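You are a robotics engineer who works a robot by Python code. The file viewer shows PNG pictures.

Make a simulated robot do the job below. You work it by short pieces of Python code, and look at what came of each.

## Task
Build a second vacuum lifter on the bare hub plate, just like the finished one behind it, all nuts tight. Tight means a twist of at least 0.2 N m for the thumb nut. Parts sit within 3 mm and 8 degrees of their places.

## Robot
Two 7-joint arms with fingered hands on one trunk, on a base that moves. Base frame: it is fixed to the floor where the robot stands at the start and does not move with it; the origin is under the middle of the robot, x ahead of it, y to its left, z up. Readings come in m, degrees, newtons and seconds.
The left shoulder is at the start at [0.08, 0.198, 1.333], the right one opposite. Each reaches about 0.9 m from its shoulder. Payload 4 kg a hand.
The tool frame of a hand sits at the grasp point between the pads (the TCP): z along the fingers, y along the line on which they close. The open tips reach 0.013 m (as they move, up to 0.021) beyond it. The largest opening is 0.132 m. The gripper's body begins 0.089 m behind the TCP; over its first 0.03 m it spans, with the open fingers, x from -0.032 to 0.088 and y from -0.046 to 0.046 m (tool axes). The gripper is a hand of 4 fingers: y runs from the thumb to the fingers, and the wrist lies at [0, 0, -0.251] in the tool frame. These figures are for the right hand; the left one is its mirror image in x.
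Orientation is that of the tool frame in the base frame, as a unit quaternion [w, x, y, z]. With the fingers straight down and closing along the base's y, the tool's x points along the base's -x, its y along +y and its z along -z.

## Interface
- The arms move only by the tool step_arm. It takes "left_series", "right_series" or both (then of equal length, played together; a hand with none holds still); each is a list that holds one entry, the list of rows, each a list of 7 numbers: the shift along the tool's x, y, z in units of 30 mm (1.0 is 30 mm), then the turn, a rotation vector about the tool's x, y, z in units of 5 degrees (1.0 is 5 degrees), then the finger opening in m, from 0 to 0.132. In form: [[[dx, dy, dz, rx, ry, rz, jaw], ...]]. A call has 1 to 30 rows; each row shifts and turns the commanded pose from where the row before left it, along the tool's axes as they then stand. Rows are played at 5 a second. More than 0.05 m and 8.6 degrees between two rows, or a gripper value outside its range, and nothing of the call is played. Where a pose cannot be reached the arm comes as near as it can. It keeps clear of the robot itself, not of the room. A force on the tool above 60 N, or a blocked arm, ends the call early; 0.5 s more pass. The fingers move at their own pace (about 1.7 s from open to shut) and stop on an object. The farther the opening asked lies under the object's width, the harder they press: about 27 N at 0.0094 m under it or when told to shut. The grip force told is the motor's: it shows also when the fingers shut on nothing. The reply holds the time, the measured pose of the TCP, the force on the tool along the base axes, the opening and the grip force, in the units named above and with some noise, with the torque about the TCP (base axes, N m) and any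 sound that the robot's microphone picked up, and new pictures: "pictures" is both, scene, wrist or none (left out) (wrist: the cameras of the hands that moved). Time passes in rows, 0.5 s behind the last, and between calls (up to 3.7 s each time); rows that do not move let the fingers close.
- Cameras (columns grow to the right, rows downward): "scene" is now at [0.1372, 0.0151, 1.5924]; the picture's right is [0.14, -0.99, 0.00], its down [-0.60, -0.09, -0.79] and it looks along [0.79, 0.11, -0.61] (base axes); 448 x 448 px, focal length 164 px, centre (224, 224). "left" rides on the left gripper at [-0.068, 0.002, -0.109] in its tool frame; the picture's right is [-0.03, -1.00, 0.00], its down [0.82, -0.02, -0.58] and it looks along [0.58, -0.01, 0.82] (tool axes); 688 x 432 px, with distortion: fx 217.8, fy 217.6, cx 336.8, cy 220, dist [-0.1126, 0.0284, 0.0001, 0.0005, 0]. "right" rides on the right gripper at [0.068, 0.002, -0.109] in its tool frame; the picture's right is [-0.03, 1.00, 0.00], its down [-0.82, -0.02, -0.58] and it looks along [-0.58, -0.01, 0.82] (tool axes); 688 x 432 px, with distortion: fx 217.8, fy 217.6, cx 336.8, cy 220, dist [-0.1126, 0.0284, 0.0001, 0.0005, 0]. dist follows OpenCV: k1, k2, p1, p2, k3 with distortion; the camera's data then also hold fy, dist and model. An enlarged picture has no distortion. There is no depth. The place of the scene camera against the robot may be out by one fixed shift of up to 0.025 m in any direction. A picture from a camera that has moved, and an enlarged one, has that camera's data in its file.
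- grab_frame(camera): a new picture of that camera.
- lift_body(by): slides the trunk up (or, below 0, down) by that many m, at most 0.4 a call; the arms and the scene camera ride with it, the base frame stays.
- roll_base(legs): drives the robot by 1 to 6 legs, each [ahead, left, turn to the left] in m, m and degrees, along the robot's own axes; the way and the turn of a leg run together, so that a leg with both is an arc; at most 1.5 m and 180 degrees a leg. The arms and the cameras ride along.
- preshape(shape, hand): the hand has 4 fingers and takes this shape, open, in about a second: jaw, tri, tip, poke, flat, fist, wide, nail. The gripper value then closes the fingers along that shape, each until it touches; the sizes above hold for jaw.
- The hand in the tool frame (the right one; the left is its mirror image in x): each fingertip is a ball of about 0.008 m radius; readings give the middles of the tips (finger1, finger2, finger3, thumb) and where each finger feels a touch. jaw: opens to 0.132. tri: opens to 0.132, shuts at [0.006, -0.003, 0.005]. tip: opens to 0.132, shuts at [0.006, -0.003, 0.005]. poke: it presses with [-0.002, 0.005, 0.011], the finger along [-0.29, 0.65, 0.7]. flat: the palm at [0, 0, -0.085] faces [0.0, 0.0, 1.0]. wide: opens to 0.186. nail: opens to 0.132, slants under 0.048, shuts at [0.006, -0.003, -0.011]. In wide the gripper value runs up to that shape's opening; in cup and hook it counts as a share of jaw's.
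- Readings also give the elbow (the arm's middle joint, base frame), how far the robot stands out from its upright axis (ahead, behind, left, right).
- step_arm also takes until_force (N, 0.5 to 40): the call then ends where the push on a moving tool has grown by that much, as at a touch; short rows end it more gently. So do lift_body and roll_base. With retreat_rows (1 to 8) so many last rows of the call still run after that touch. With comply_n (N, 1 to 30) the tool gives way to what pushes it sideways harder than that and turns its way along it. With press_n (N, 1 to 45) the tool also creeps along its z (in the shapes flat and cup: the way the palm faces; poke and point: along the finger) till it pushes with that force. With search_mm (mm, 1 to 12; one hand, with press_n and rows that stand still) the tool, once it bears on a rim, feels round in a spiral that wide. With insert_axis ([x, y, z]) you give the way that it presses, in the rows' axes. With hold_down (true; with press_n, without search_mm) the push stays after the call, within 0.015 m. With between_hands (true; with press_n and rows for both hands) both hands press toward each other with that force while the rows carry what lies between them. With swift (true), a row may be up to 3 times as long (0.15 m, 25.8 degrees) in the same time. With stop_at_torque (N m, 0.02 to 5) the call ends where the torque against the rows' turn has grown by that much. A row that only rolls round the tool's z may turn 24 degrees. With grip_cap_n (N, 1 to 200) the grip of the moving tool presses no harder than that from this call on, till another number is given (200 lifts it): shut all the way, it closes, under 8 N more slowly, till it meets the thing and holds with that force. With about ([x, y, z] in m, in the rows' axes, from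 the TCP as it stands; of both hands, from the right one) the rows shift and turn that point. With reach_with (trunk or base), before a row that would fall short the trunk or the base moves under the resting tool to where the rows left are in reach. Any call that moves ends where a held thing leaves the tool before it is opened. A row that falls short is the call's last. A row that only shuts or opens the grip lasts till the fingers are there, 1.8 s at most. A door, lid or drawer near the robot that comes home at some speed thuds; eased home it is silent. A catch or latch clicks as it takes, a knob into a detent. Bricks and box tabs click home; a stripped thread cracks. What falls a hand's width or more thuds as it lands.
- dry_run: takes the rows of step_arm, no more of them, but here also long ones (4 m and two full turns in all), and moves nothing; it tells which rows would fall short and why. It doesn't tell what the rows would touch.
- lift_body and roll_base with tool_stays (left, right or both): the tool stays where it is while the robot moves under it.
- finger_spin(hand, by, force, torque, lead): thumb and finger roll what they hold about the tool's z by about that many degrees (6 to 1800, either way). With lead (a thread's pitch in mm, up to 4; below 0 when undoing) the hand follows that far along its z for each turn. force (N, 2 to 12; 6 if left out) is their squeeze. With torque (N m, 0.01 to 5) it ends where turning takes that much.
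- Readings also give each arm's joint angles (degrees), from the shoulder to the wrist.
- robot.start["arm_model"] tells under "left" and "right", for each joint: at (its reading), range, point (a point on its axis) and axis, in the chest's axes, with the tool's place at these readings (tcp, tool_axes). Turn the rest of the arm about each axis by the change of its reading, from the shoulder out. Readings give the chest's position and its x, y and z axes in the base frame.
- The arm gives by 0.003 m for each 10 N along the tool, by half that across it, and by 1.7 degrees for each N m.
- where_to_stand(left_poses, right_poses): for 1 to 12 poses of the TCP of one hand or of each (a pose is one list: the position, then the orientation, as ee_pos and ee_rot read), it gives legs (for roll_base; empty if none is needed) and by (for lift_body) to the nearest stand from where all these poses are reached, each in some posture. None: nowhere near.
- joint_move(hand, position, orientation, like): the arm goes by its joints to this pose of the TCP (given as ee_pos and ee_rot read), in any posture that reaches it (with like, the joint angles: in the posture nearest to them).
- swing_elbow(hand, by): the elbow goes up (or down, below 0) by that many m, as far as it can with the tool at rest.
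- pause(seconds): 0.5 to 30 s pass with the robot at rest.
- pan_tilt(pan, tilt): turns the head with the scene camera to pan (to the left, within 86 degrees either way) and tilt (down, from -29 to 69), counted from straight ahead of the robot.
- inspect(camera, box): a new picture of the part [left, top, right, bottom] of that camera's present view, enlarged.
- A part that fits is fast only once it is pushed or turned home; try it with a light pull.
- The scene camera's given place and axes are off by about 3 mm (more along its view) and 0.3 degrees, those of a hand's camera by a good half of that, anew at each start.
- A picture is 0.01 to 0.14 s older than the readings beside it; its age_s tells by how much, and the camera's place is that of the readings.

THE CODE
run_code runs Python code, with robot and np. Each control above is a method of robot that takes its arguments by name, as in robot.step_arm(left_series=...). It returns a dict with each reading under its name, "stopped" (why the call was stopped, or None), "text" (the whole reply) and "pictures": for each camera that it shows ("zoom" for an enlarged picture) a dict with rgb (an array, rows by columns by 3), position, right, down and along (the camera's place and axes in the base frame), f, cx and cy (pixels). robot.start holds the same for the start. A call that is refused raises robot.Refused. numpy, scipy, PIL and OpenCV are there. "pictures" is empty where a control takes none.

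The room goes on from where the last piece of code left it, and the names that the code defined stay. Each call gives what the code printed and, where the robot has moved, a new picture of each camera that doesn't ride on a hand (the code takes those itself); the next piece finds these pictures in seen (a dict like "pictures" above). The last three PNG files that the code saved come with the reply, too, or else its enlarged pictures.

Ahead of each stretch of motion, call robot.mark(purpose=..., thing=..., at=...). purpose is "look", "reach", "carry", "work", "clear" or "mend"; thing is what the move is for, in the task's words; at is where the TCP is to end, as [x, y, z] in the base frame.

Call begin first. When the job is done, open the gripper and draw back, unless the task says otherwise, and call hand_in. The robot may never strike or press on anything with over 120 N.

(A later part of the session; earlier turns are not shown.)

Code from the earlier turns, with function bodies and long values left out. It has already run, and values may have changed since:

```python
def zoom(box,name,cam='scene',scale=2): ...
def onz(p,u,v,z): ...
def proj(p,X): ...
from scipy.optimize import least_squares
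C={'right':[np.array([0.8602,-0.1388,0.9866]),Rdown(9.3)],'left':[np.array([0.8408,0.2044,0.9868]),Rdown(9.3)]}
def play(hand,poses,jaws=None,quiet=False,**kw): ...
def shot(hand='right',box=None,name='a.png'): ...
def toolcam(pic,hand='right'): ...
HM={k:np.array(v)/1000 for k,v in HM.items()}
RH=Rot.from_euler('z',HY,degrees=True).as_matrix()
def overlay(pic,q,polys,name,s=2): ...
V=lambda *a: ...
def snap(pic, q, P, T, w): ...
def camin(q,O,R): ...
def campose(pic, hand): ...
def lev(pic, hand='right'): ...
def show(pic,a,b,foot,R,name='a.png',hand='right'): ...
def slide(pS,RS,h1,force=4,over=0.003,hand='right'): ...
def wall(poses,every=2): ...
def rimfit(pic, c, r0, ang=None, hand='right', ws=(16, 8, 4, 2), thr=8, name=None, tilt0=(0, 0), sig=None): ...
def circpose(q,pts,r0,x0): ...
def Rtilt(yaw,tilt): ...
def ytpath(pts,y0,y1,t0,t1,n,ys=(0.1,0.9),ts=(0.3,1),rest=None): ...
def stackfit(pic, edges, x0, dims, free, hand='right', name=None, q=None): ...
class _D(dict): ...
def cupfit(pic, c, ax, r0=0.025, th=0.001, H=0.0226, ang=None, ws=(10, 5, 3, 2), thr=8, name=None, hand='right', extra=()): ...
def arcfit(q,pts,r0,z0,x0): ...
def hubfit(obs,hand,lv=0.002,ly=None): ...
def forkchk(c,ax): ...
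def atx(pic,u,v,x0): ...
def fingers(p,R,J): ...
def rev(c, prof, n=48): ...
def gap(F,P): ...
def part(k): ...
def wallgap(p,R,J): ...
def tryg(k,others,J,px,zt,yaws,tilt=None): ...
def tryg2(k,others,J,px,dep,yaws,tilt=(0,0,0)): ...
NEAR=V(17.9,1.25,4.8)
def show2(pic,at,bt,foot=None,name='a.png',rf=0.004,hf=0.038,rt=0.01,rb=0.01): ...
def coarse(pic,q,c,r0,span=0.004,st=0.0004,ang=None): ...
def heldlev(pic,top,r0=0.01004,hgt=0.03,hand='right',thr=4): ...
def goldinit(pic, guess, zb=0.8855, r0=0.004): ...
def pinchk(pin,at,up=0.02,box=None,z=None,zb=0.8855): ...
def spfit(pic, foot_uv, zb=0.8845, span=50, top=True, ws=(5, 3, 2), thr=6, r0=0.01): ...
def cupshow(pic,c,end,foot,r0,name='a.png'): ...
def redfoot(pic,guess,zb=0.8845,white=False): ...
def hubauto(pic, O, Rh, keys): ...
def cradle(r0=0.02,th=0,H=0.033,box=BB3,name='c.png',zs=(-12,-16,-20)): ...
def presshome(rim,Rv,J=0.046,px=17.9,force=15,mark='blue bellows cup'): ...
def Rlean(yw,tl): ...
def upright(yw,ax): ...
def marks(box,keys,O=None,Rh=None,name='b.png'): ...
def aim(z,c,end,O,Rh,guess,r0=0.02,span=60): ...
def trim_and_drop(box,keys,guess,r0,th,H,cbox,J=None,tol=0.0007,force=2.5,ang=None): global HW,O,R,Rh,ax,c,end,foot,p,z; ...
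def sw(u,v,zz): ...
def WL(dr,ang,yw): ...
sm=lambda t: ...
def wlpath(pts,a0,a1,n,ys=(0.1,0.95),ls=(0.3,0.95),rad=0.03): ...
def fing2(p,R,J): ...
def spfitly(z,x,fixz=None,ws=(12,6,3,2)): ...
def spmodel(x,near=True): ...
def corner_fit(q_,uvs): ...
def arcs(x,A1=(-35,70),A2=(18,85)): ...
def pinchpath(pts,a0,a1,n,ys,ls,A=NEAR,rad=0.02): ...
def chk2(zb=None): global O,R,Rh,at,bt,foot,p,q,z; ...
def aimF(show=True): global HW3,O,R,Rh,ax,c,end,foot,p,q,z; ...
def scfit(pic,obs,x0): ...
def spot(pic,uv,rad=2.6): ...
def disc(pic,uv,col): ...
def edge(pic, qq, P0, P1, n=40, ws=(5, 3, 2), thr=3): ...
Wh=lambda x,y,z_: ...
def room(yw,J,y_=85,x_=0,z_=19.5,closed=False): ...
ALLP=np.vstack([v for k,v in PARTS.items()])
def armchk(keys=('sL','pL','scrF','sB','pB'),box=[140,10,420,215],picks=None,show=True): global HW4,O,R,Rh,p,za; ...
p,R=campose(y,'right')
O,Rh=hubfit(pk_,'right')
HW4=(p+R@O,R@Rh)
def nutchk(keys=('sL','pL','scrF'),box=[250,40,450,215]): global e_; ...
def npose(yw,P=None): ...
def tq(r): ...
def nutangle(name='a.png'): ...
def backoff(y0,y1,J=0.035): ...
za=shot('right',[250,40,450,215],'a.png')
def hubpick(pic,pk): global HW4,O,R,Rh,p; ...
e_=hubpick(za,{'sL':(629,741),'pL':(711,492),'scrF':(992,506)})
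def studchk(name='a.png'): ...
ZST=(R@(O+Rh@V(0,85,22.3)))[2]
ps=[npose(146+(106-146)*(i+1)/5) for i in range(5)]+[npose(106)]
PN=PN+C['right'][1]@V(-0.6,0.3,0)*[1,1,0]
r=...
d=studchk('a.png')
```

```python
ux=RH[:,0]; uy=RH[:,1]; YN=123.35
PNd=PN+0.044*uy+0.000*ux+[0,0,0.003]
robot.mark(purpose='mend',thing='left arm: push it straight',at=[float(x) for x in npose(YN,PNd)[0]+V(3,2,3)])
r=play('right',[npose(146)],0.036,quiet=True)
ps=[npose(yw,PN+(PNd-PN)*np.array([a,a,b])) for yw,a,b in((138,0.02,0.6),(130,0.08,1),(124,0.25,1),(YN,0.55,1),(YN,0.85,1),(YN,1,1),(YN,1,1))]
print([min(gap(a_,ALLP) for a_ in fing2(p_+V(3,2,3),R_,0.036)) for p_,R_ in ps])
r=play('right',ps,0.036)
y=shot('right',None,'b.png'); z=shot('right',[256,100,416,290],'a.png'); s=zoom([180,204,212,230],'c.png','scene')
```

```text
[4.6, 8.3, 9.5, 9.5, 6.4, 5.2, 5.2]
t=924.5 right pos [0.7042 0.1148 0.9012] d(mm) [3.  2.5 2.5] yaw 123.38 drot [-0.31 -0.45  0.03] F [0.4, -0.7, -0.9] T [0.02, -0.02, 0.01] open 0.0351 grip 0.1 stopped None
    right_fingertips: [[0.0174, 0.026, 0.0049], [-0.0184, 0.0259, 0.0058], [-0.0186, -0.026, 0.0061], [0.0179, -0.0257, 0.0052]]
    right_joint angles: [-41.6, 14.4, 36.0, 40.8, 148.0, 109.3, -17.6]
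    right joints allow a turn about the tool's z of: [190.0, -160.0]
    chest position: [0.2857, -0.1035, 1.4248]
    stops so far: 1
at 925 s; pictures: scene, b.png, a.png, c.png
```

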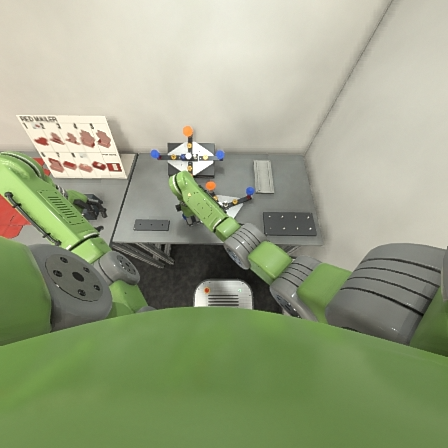

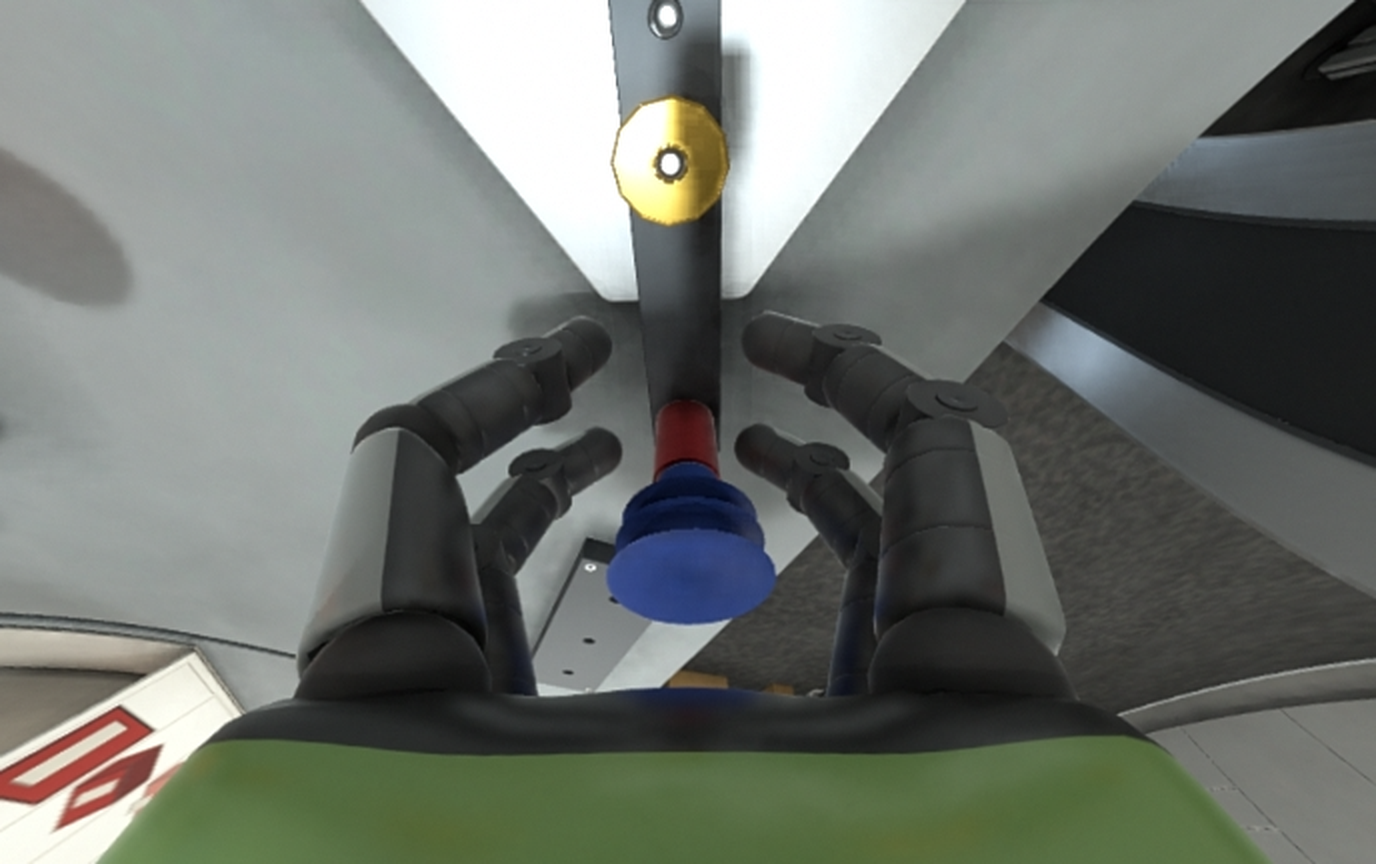

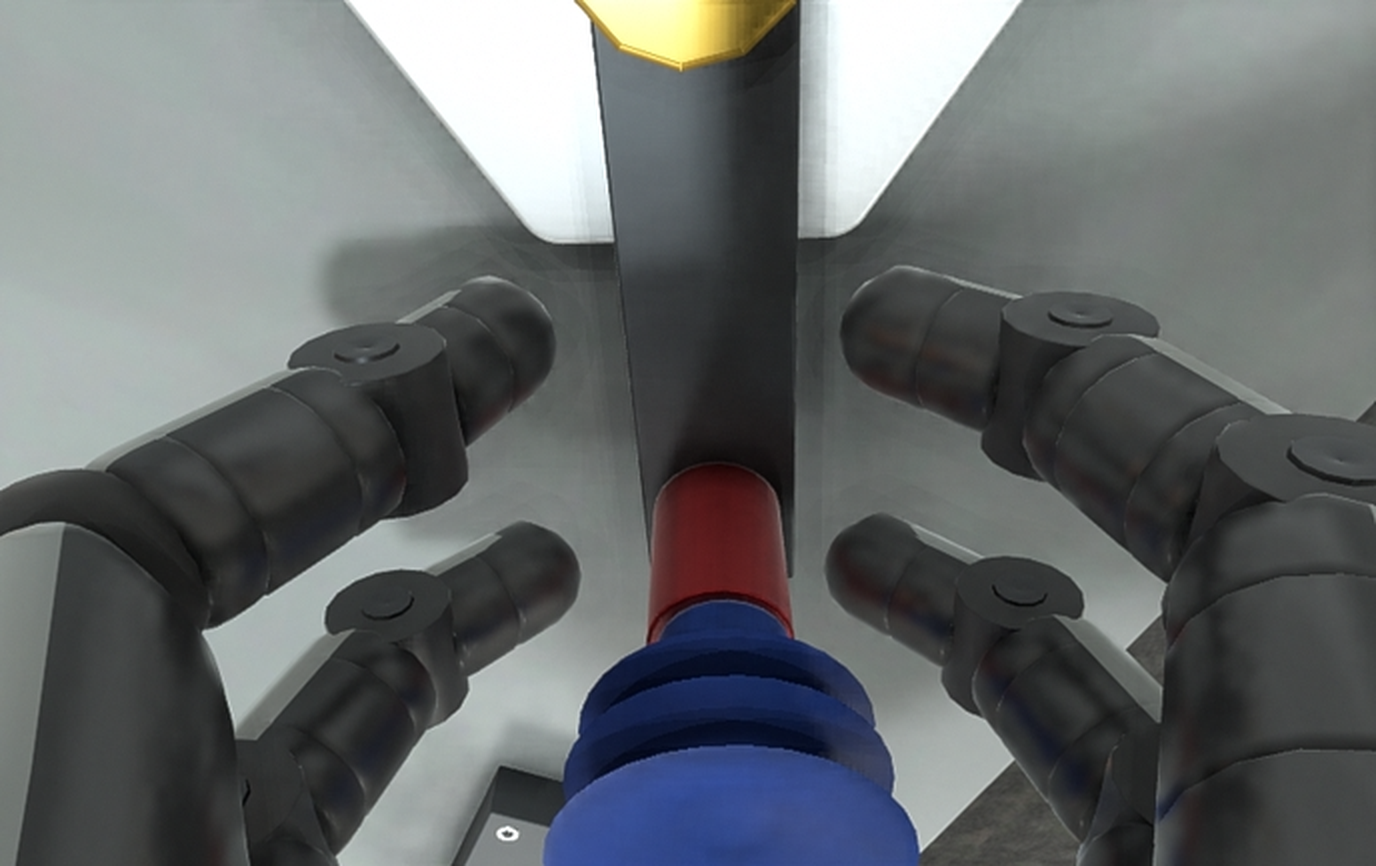

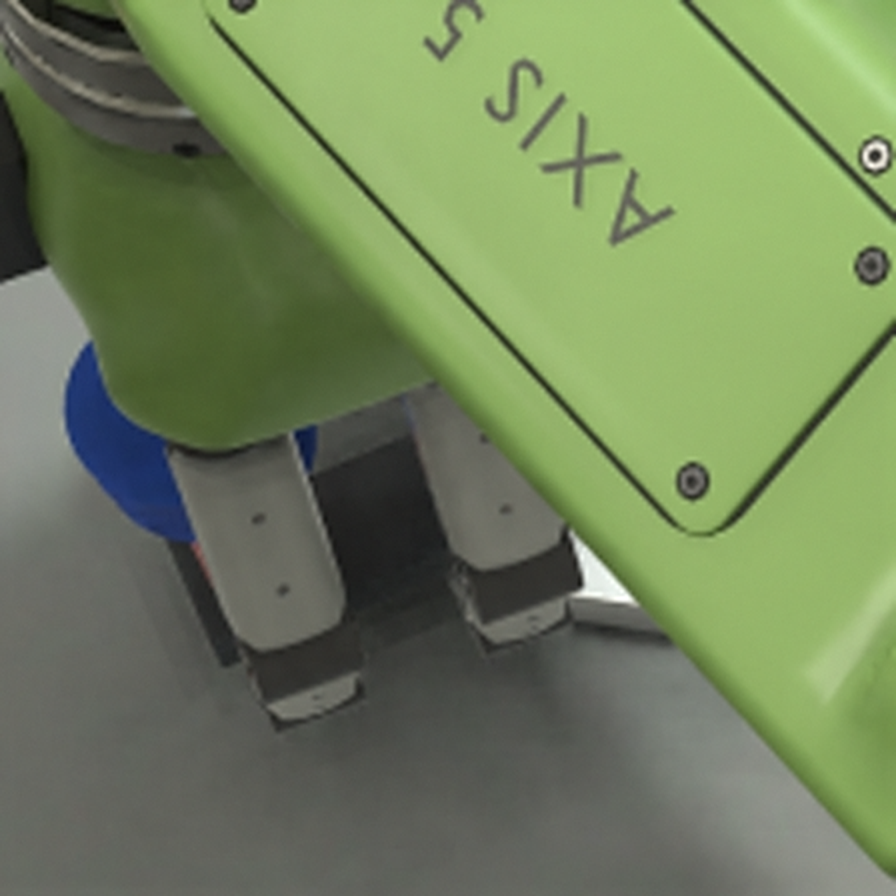

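```python
def line(pic,qq,P0,P1,ws=(14,8,4,2),thr=4,n=50):
    P0=np.array(P0);P1=np.array(P1); T=(P1-P0)/np.linalg.norm(P1-P0); N=np.array([T[1],-T[0],0]); t=np.linspace(0,1,n); x=np.zeros(2)
    M=lambda x:P0+np.outer(t,P1-P0)+np.outer(x[0]+(x[1]-x[0])*t,N)
    for w in ws:
        e=snap(pic,qq,M(x),np.tile(T,(n,1)),w); x=least_squares(lambda x:((proj(qq,M(x))-e[0])*e[1]).sum(1)[e[2]>thr],x,x_scale=.001,loss='cauchy',f_scale=max(0.5,w/5)).x
    return M(x)[[0,-1]]
def skew(name='a.png',x165=-2.8):
    zk=shot('right',[190,0,490,240],name); p,R=campose(zk,'right'); qq=camin(toolcam(zk),R.T@(HW4[0]-p),R.T@HW4[1])
    sl=lambda y_:21+(124.3-y_)*66.4/100.3
    Lb=line(zk,qq,V(sl(68),68,0),V(sl(120),120,0)); Lf=line(zk,qq,V(-sl(68),68,0),V(-sl(120),120,0))
    xat=lambda L,y_:L[0][0]+(L[1][0]-L[0][0])*(y_-L[0][1])/(L[1][1]-L[0][1])
    mid=lambda y_:(xat(Lb,y_)+xat(Lf,y_))/2
    db=(Lb[1]-Lb[0])/np.linalg.norm(Lb[1]-Lb[0]); df=(Lf[1]-Lf[0])/np.linalg.norm(Lf[1]-Lf[0]); bis=(db+df)/np.linalg.norm(db+df)
    ya=least_squares(lambda y_:[(xat(Lb,y_[0])-xat(Lf,y_[0]))*1000],[0.155]).x[0]; apex=np.array([xat(Lb,ya),ya,0]); ax0=lambda y_:apex[0]+bis[0]/bis[1]*(y_-apex[1])
    g=lambda y_:ax0(y_/1000)*1000+x165*(y_-60)/105
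    Eb=line(zk,qq,V(12+g(102),102,10),V(12+g(160),160,10),ws=(6,3,2),thr=2); Ef=line(zk,qq,V(-12+g(102),102,10),V(-12+g(160),160,10),ws=(6,3,2),thr=2)
    Ib=line(zk,qq,V(12+g(56),56,10),V(12+g(72),72,10),ws=(6,3,2)); If=line(zk,qq,V(-12+g(56),56,10),V(-12+g(72),72,10),ws=(6,3,2))
    cx=lambda A,B,y_:((xat(A,y_)+xat(B,y_))/2-ax0(y_))*1000
    c64,c115=cx(Ib,If,0.064),cx(Eb,Ef,0.115)
    print('arm centre line: at 64 %.2f, at 115 %.2f, at 165 %.2f (edges), %.2f (long base); width %.2f; apex y %.1f'%(c64,c115,cx(Eb,Ef,0.165),c115+(c115-c64)*50/51,(xat(Eb,0.13)-xat(Ef,0.13))*1000,ya*1000))
    overlay(zk,qq,[(L,(255,0,0)) for L in(Lb,Lf)]+[(L,(0,255,0)) for L in(Eb,Ef,Ib,If)]+[([[ax0(0.056),0.056,0.01],[ax0(0.16),0.16,0.01]],(0,255,255))],name)
skew()
```

```text
arm centre line: at 64 0.34, at 115 -1.24, at 165 -2.68 (edges), -2.79 (long base); width 23.57; apex y 157.1
at 925 s; pictures: a.png
```

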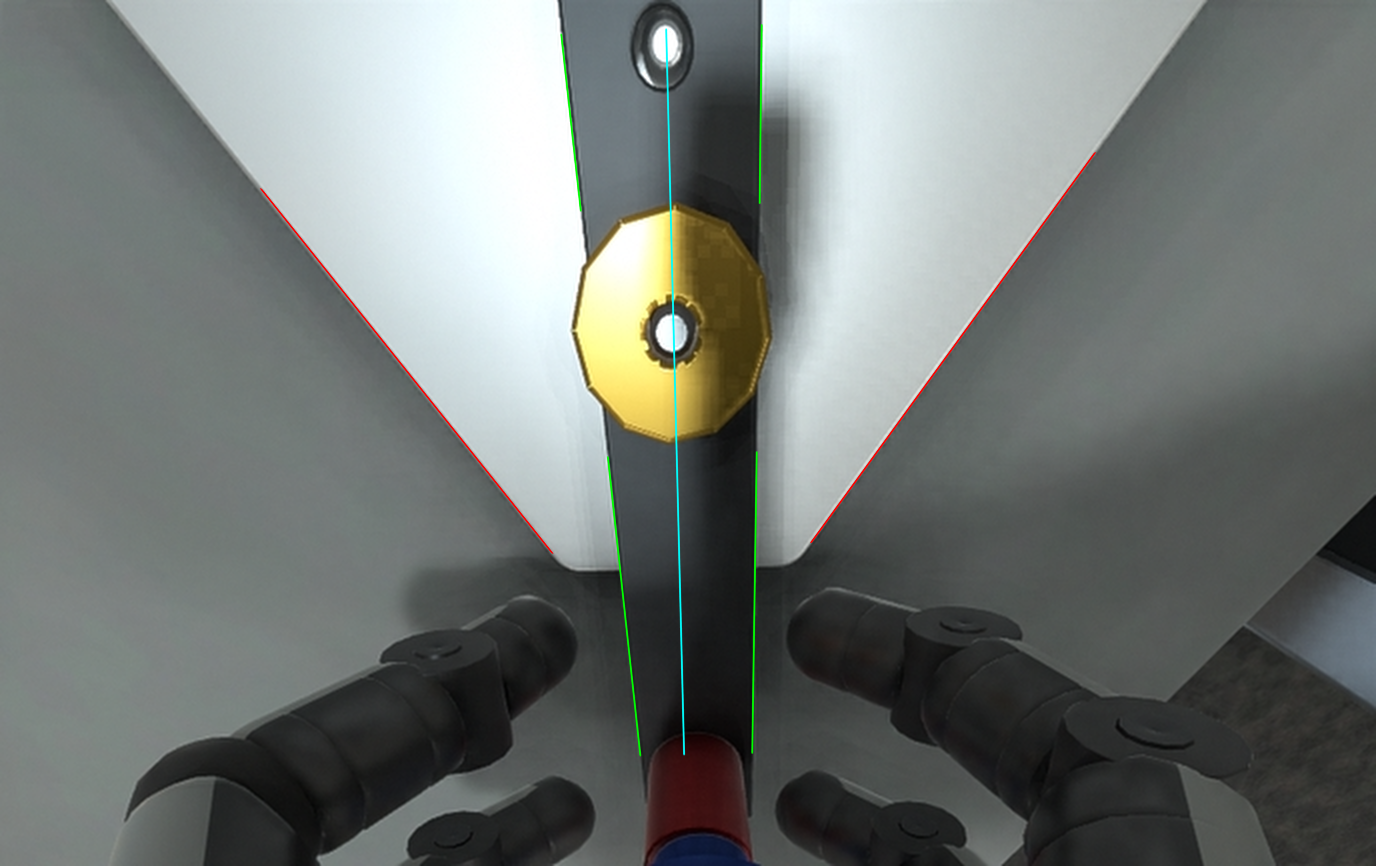

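```python
ps=[npose(YN,PNd+ux*a/1000) for a in(2.5,4.5,6,7,7)]
r=play('right',ps,0.036,until_force=5)
skew(x165=-1.5)
```

```text
t=925.7 right pos [0.7099 0.1184 0.9013] d(mm) [2.9 2.3 2.6] yaw 123.38 drot [-0.41 -0.39  0.03] F [-0.3, -0.9, -0.5] T [0.0, -0.06, 0.0] open 0.0351 grip 0.1 stopped None
    right_fingertips: [[0.0174, 0.026, 0.0049], [-0.0184, 0.0259, 0.0058], [-0.0186, -0.026, 0.0061], [0.0179, -0.0257, 0.0052]]
    right_touch: [-, [-0.0167, 0.0194, 0.0052], -, -]
    right_joint angles: [-41.1, 16.5, 34.5, 39.4, 148.6, 108.3, -17.6]
    right joints allow a turn about the tool's z of: [190.0, -160.0]
    chest position: [0.2856, -0.1034, 1.4248]
    stops so far: 1
arm centre line: at 64 0.29, at 115 -1.29, at 165 -2.77 (edges), -2.84 (long base); width 23.66; apex y 155.8
at 926 s; pictures: scene, a.png
```

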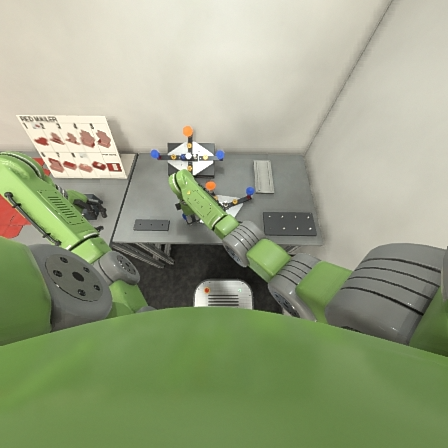

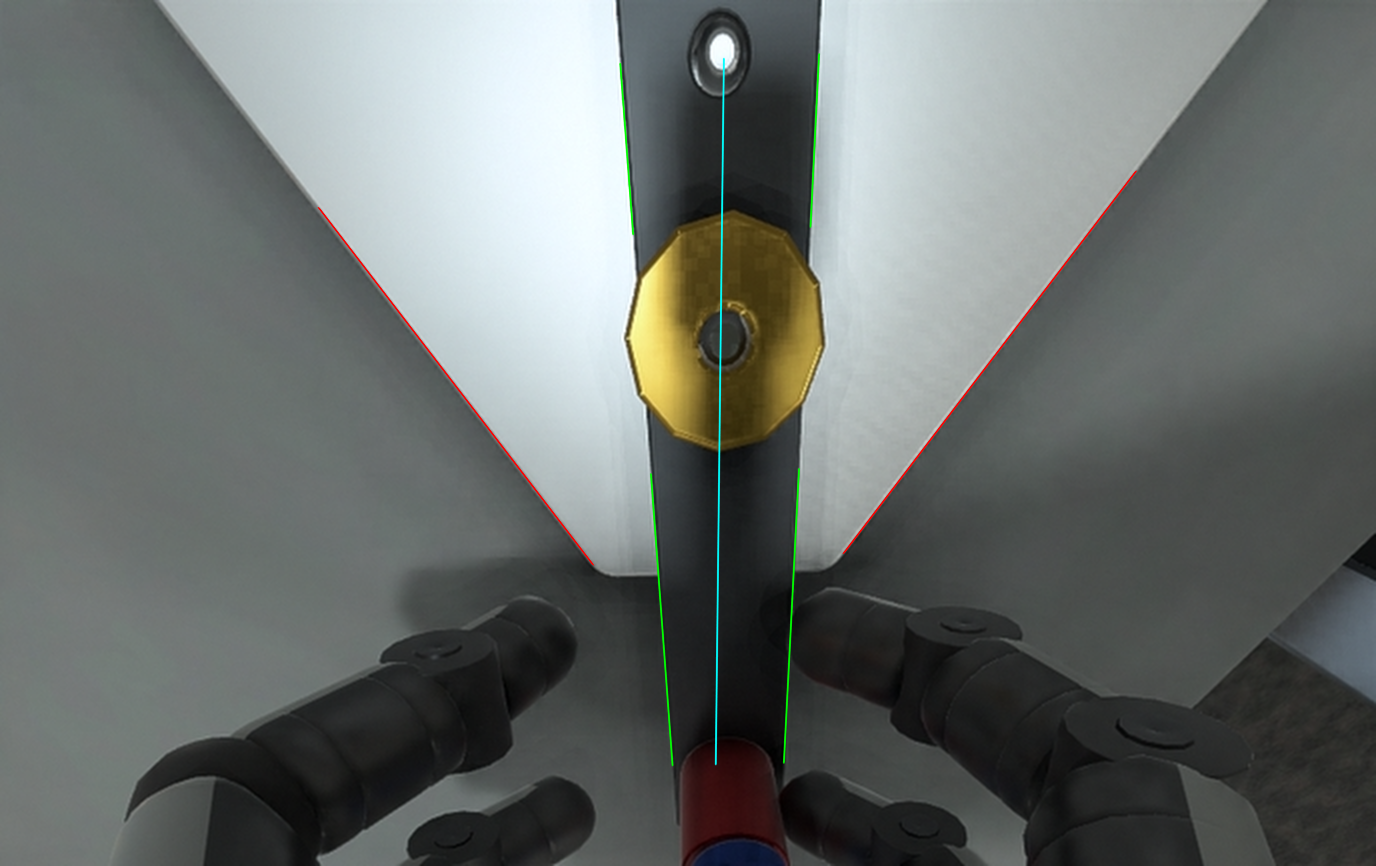

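```python
ps=[npose(YN,PNd+ux*a/1000) for a in(8,9,10,10,10)]
r=play('right',ps,0.036,until_force=5)
skew(x165=-1.5)
```

```text
t=927.2 right pos [0.7115 0.121  0.9019] d(mm) [2.  3.2 3.2] yaw 123.38 drot [-0.41 -0.39  0.03] F [-0.8, -0.6, 0.0] T [0.0, -0.01, 0.02] open 0.0363 grip 0.0 stopped None
    right_mean force: [-1.08, -1.0, -0.27]
    right_fingertips: [[0.0174, 0.026, 0.0049], [-0.018, 0.0283, 0.0044], [-0.0186, -0.026, 0.0061], [0.0179, -0.0257, 0.0052]]
    right_touch: [-, [-0.0174, 0.0212, 0.005], -, -]
    right_joint angles: [-41.2, 17.4, 33.9, 38.9, 148.7, 107.9, -17.5]
    right joints allow a turn about the tool's z of: [190.0, -160.0]
    chest position: [0.2854, -0.1036, 1.4248]
    stops so far: 1
arm centre line: at 64 0.33, at 115 -1.23, at 165 -2.61 (edges), -2.75 (long base); width 23.55; apex y 157.0
at 927 s; pictures: scene, a.png
```

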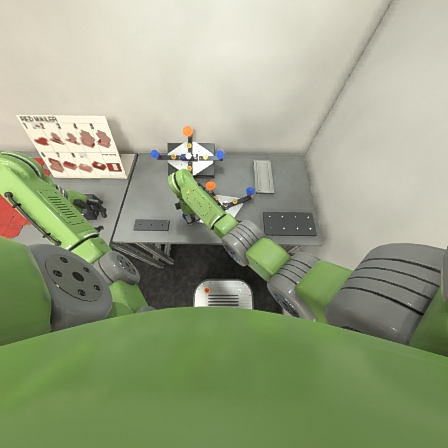

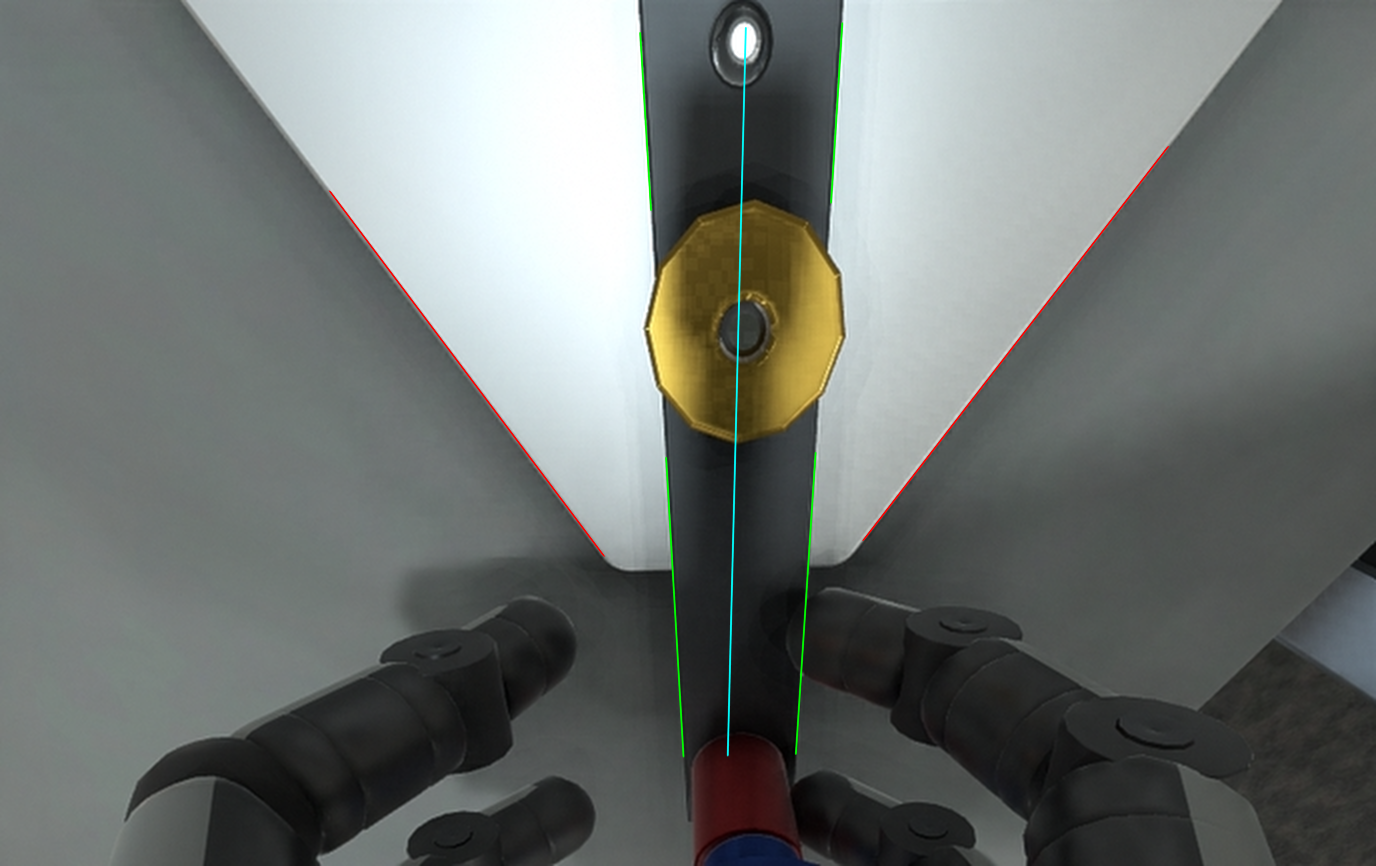

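```python
ps=[npose(YN,PNd+ux*a/1000) for a in(11.5,13,14,14,14)]
r=play('right',ps,0.036,until_force=4)
skew(x165=-1.5)
```

```text
t=929.2 right pos [0.7119 0.1202 0.8989] d(mm) [-1.   0.2  0.2] yaw 123.65 drot [-0.45  0.01  0.3 ] F [-4.4, -2.2, 2.5] T [-0.03, 0.09, 0.13] open 0.035 grip 0.1 stopped stopped in row 5 (right hand): the force on the tool changed by as much as was asked; the commanded pose now lies on the row's line, as far along as the tool got
    right_mean force: [-4.14, -1.99, 1.47]
    right_fingertips: [[0.0174, 0.026, 0.0049], [-0.018, 0.0267, 0.0061], [-0.0186, -0.026, 0.0061], [0.0179, -0.0257, 0.0052]]
    right_touch: [-, [-0.0176, 0.0219, 0.0056], -, -]
    right_joint angles: [-41.0, 18.6, 33.0, 37.9, 149.1, 107.7, -17.7]
    right joints allow a turn about the tool's z of: [190.0, -160.0]
    chest position: [0.2843, -0.1039, 1.4251]
    stops so far: 1
    stopped in row 5 (right hand): the force on the tool changed by as much as was asked; the commanded pose now lies on the row's line, as far along as the tool got
arm centre line: at 64 0.30, at 115 -1.19, at 165 -2.54 (edges), -2.65 (long base); width 23.48; apex y 155.9
at 929 s; pictures: scene, a.png
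```

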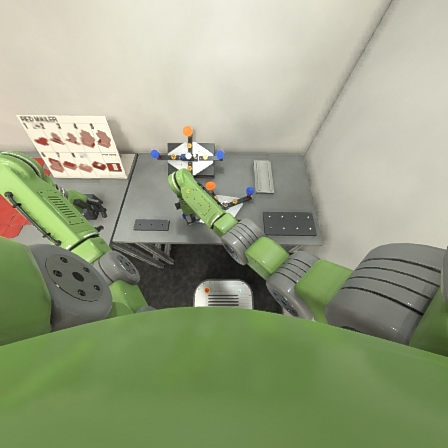

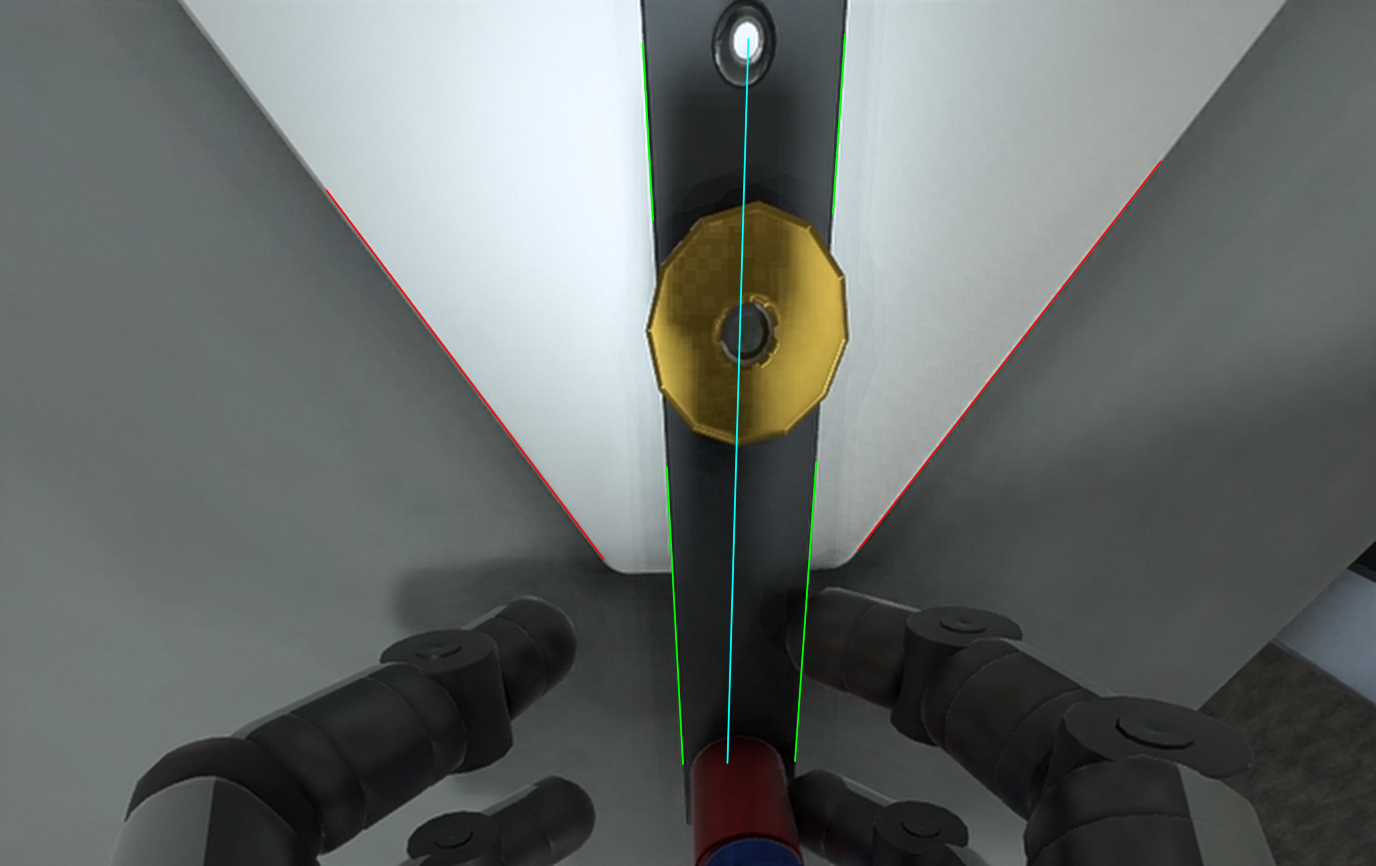

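```python
robot.mark(purpose='mend',thing='left thumb nut: loosen it a little more',at=[float(x) for x in npose(106)[0]+V(3,2,3)])
ps=[npose(YN,PNd+ux*0.007),npose(YN,PNd+ux*0.002-uy*0.004),npose(YN,PNd-uy*0.016),npose(YN,PNd-uy*0.024)]
r=play('right',ps,0.036)
dd=np.array(r['right_ee_pos'])-C['right'][0]
if np.linalg.norm(dd-V(3,2.5,2.7))<0.0022:
    ps=[npose(yw,PN+(PNd-PN)*np.array([a,a,b])) for yw,a,b in((121,0.2,1),(115,0.05,0.7),(109,0,0.3),(106,0,0),(106,0,0))]
    r=play('right',ps,0.036); d=studchk('a.png')
```

```text
t=930.5 right pos [0.716  0.0932 0.8991] d(mm) [1.6 1.  0.4] yaw 123.64 drot [-0.3  -0.2   0.29] F [-0.3, 0.4, 0.2] T [0.03, 0.02, 0.01] open 0.0352 grip 0.1 stopped None
    right_fingertips: [[0.0174, 0.026, 0.0049], [-0.0188, 0.0256, 0.0054], [-0.0186, -0.026, 0.0061], [0.0179, -0.0257, 0.0052]]
    right_joint angles: [-38.8, 12.2, 37.3, 42.0, 147.8, 110.2, -21.0]
    right joints allow a turn about the tool's z of: [190.0, -150.0]
    chest position: [0.2848, -0.1031, 1.4257]
    stops so far: 1
at 931 s; pictures: scene
```

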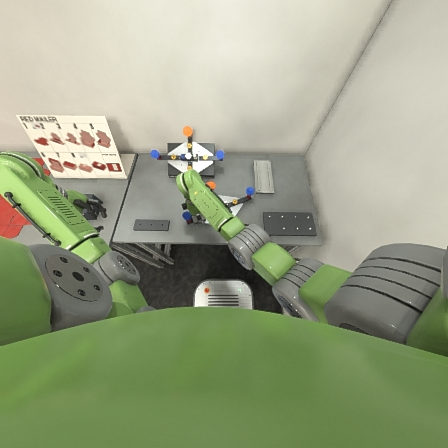

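```python
sh=V(3,2.5,2.7)-dd; PN=PN+sh; PNd=PNd+sh
ps=[npose(yw,PN+(PNd-PN)*np.array([a,a,b])) for yw,a,b in((122,0.3,1),(119,0.12,0.9),(113,0.03,0.6),(108,0,0.2),(106,0,0),(106,0,0))]
r=play('right',ps,0.036); d=studchk('a.png')
```

```text
t=932.0 right pos [0.7326 0.0805 0.8991] d(mm) [0.9 1.6 1.1] yaw 106.26 drot [-0.47 -0.07  0.26] F [0.1, 0.6, -0.1] T [0.01, -0.03, 0.02] open 0.0355 grip 0.1 stopped None
    right_fingertips: [[0.0174, 0.026, 0.0049], [-0.0185, 0.026, 0.0047], [-0.0186, -0.026, 0.0061], [0.0179, -0.0257, 0.0052]]
    right_joint angles: [-36.5, 11.8, 36.0, 44.4, 147.5, 110.0, -5.9]
    right joints allow a turn about the tool's z of: [180.0, -170.0]
    chest position: [0.2846, -0.103, 1.4257]
    stops so far: 1
stud from pinch (tool) [ 1.   -0.71 -0.06]
at 932 s; pictures: scene, a.png
```

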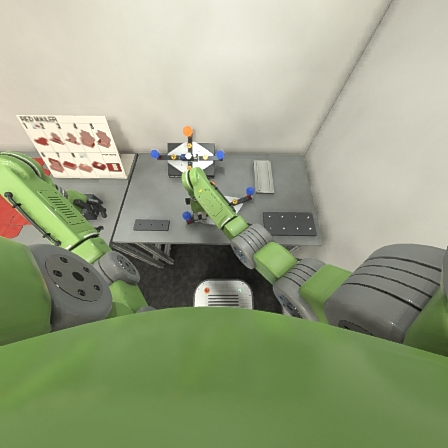

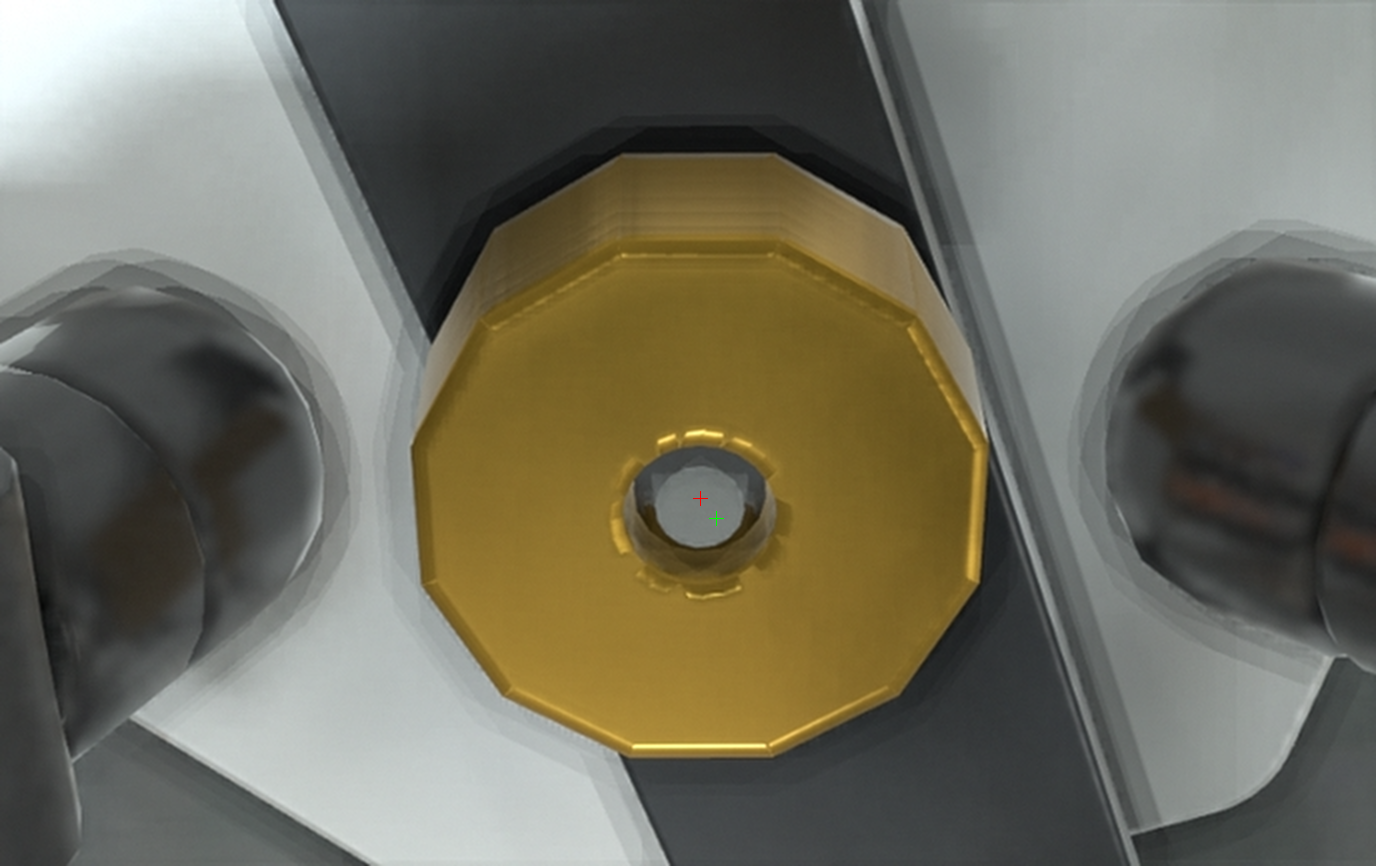

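```python
PN=PN+np.r_[d[:2]*0.6,0]
r=play('right',[npose(106)]*2+[npose(a) for a in(110,117,125,133,141,147)],[0.026,0.006]+[0.006]*6,grip_cap_n=16,stop_at_torque=0.5); print('torque',tq(r))
d=studchk('a.png')
```

```text
t=934.9 right pos [0.723  0.0715 0.8985] d(mm) [ 1.1 -0.4  0.5] yaw 147.34 drot [-0.45 -0.4   0.34] F [2.6, 0.7, -0.4] T [0.04, 0.08, -0.01] open 0.0184 grip 15.8 stopped None
    right_fingertips: [[0.0181, 0.0169, 0.0049], [-0.018, 0.0063, 0.0008], [-0.0178, -0.0047, -0.0001], [0.0187, -0.0162, 0.0052]]
    right_touch: [[0.0185, 0.012, 0.005], -, -, [0.0171, -0.0127, 0.005]]
    right_joint angles: [-36.6, 10.4, 40.3, 40.4, 146.8, 112.0, -47.8]
    right joints allow a turn about the tool's z of: [220.0, -130.0]
    chest position: [0.2851, -0.1032, 1.4256]
    stops so far: 1
torque -0.047
stud from pinch (tool) [ 1.16 -0.58 -0.07]
at 935 s; pictures: scene, a.png
```

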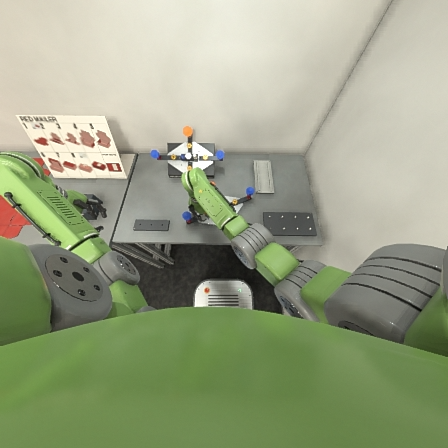

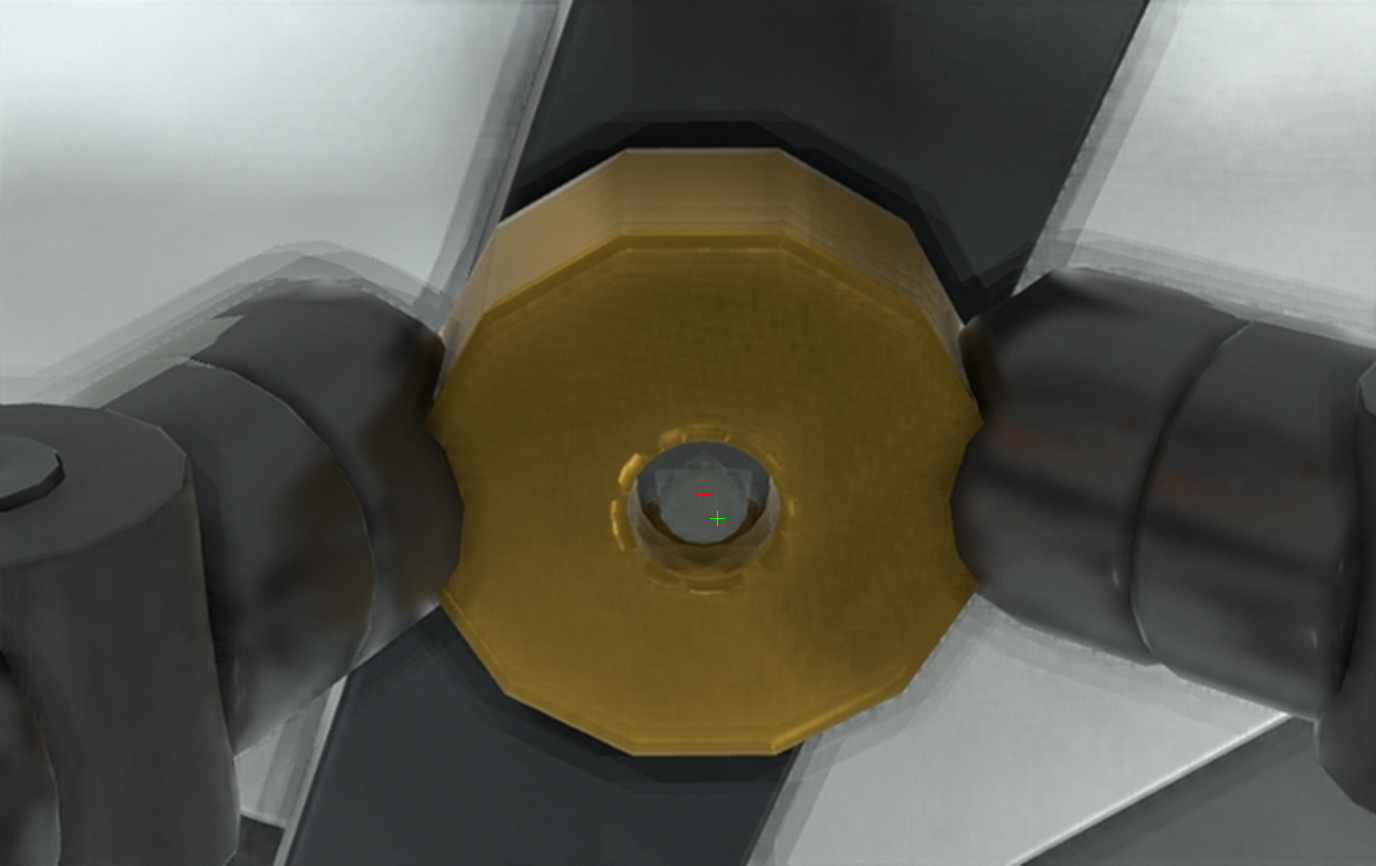

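```python
PN=PN+np.r_[d[:2]*0.3,0]
r=play('right',[npose(147)],0.036,quiet=True)
ps=[npose(147+(106-147)*(i+1)/5) for i in range(5)]+[npose(106)]*2+[npose(a) for a in(110,117,125,133,141,147)]
r=play('right',ps,[0.036]*5+[0.026,0.006]+[0.006]*6,grip_cap_n=14,stop_at_torque=0.5); print('torque',tq(r))
d=studchk('b.png')
r=play('right',[npose(147)],0.036,quiet=True)
PNd=PN+0.044*uy+[0,0,0.003]
robot.mark(purpose='mend',thing='left arm: push it straight',at=[float(x) for x in npose(YN,PNd+ux*0.009)[0]])
ps=[npose(yw,PN+(PNd-PN)*np.array([a,a,b])) for yw,a,b in((139,0.02,0.6),(131,0.08,1),(124,0.25,1),(YN,0.55,1),(YN,0.85,1),(YN,1,1),(YN,1,1))]
r=play('right',ps,0.036)
skew()
```

```text
t=940.4 right pos [0.7252 0.0718 0.9004] d(mm) [ 2.9 -0.   2.4] yaw 147.12 drot [-0.46 -0.4   0.12] F [3.2, -2.8, -0.3] T [0.01, 0.02, -0.05] open 0.017 grip 14.5 stopped None
    right_fingertips: [[0.0181, 0.0182, 0.0044], [-0.018, 0.0058, 0.0024], [-0.0177, -0.005, 0.0021], [0.0193, -0.0187, 0.006]]
    right_touch: [[0.0162, 0.0134, 0.0047], -, -, [0.0163, -0.0124, 0.0057]]
    right_joint angles: [-36.4, 10.9, 39.5, 41.0, 146.4, 112.6, -48.1]
    right joints allow a turn about the tool's z of: [220.0, -130.0]
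    chest position: [0.2859, -0.1045, 1.4241]
    stops so far: 1
torque -0.045
stud from pinch (tool) [-0.44 -0.15  0.03]
t=944.3 right pos [0.7029 0.1127 0.9004] d(mm) [-0.6 -0.6 -0.6] yaw 123.64 drot [-0.77 -0.34  0.29] F [-0.4, -0.4, -0.4] T [0.03, -0.04, 0.01] open 0.037 grip 0.0 stopped None
    right_fingertips: [[0.0177, 0.0262, 0.0046], [-0.0186, 0.0257, 0.0048], [-0.0179, -0.0262, 0.0053], [0.0182, -0.0261, 0.0058]]
    right_joint angles: [-41.5, 15.1, 34.0, 42.6, 147.4, 110.4, -18.5]
    right joints allow a turn about the tool's z of: [190.0, -160.0]
    chest position: [0.2848, -0.1025, 1.4248]
    stops so far: 1
arm centre line: at 64 0.34, at 115 -1.18, at 165 -2.68 (edges), -2.68 (long base); width 23.46; apex y 156.7
at 944 s; pictures: scene, b.png, a.png
```

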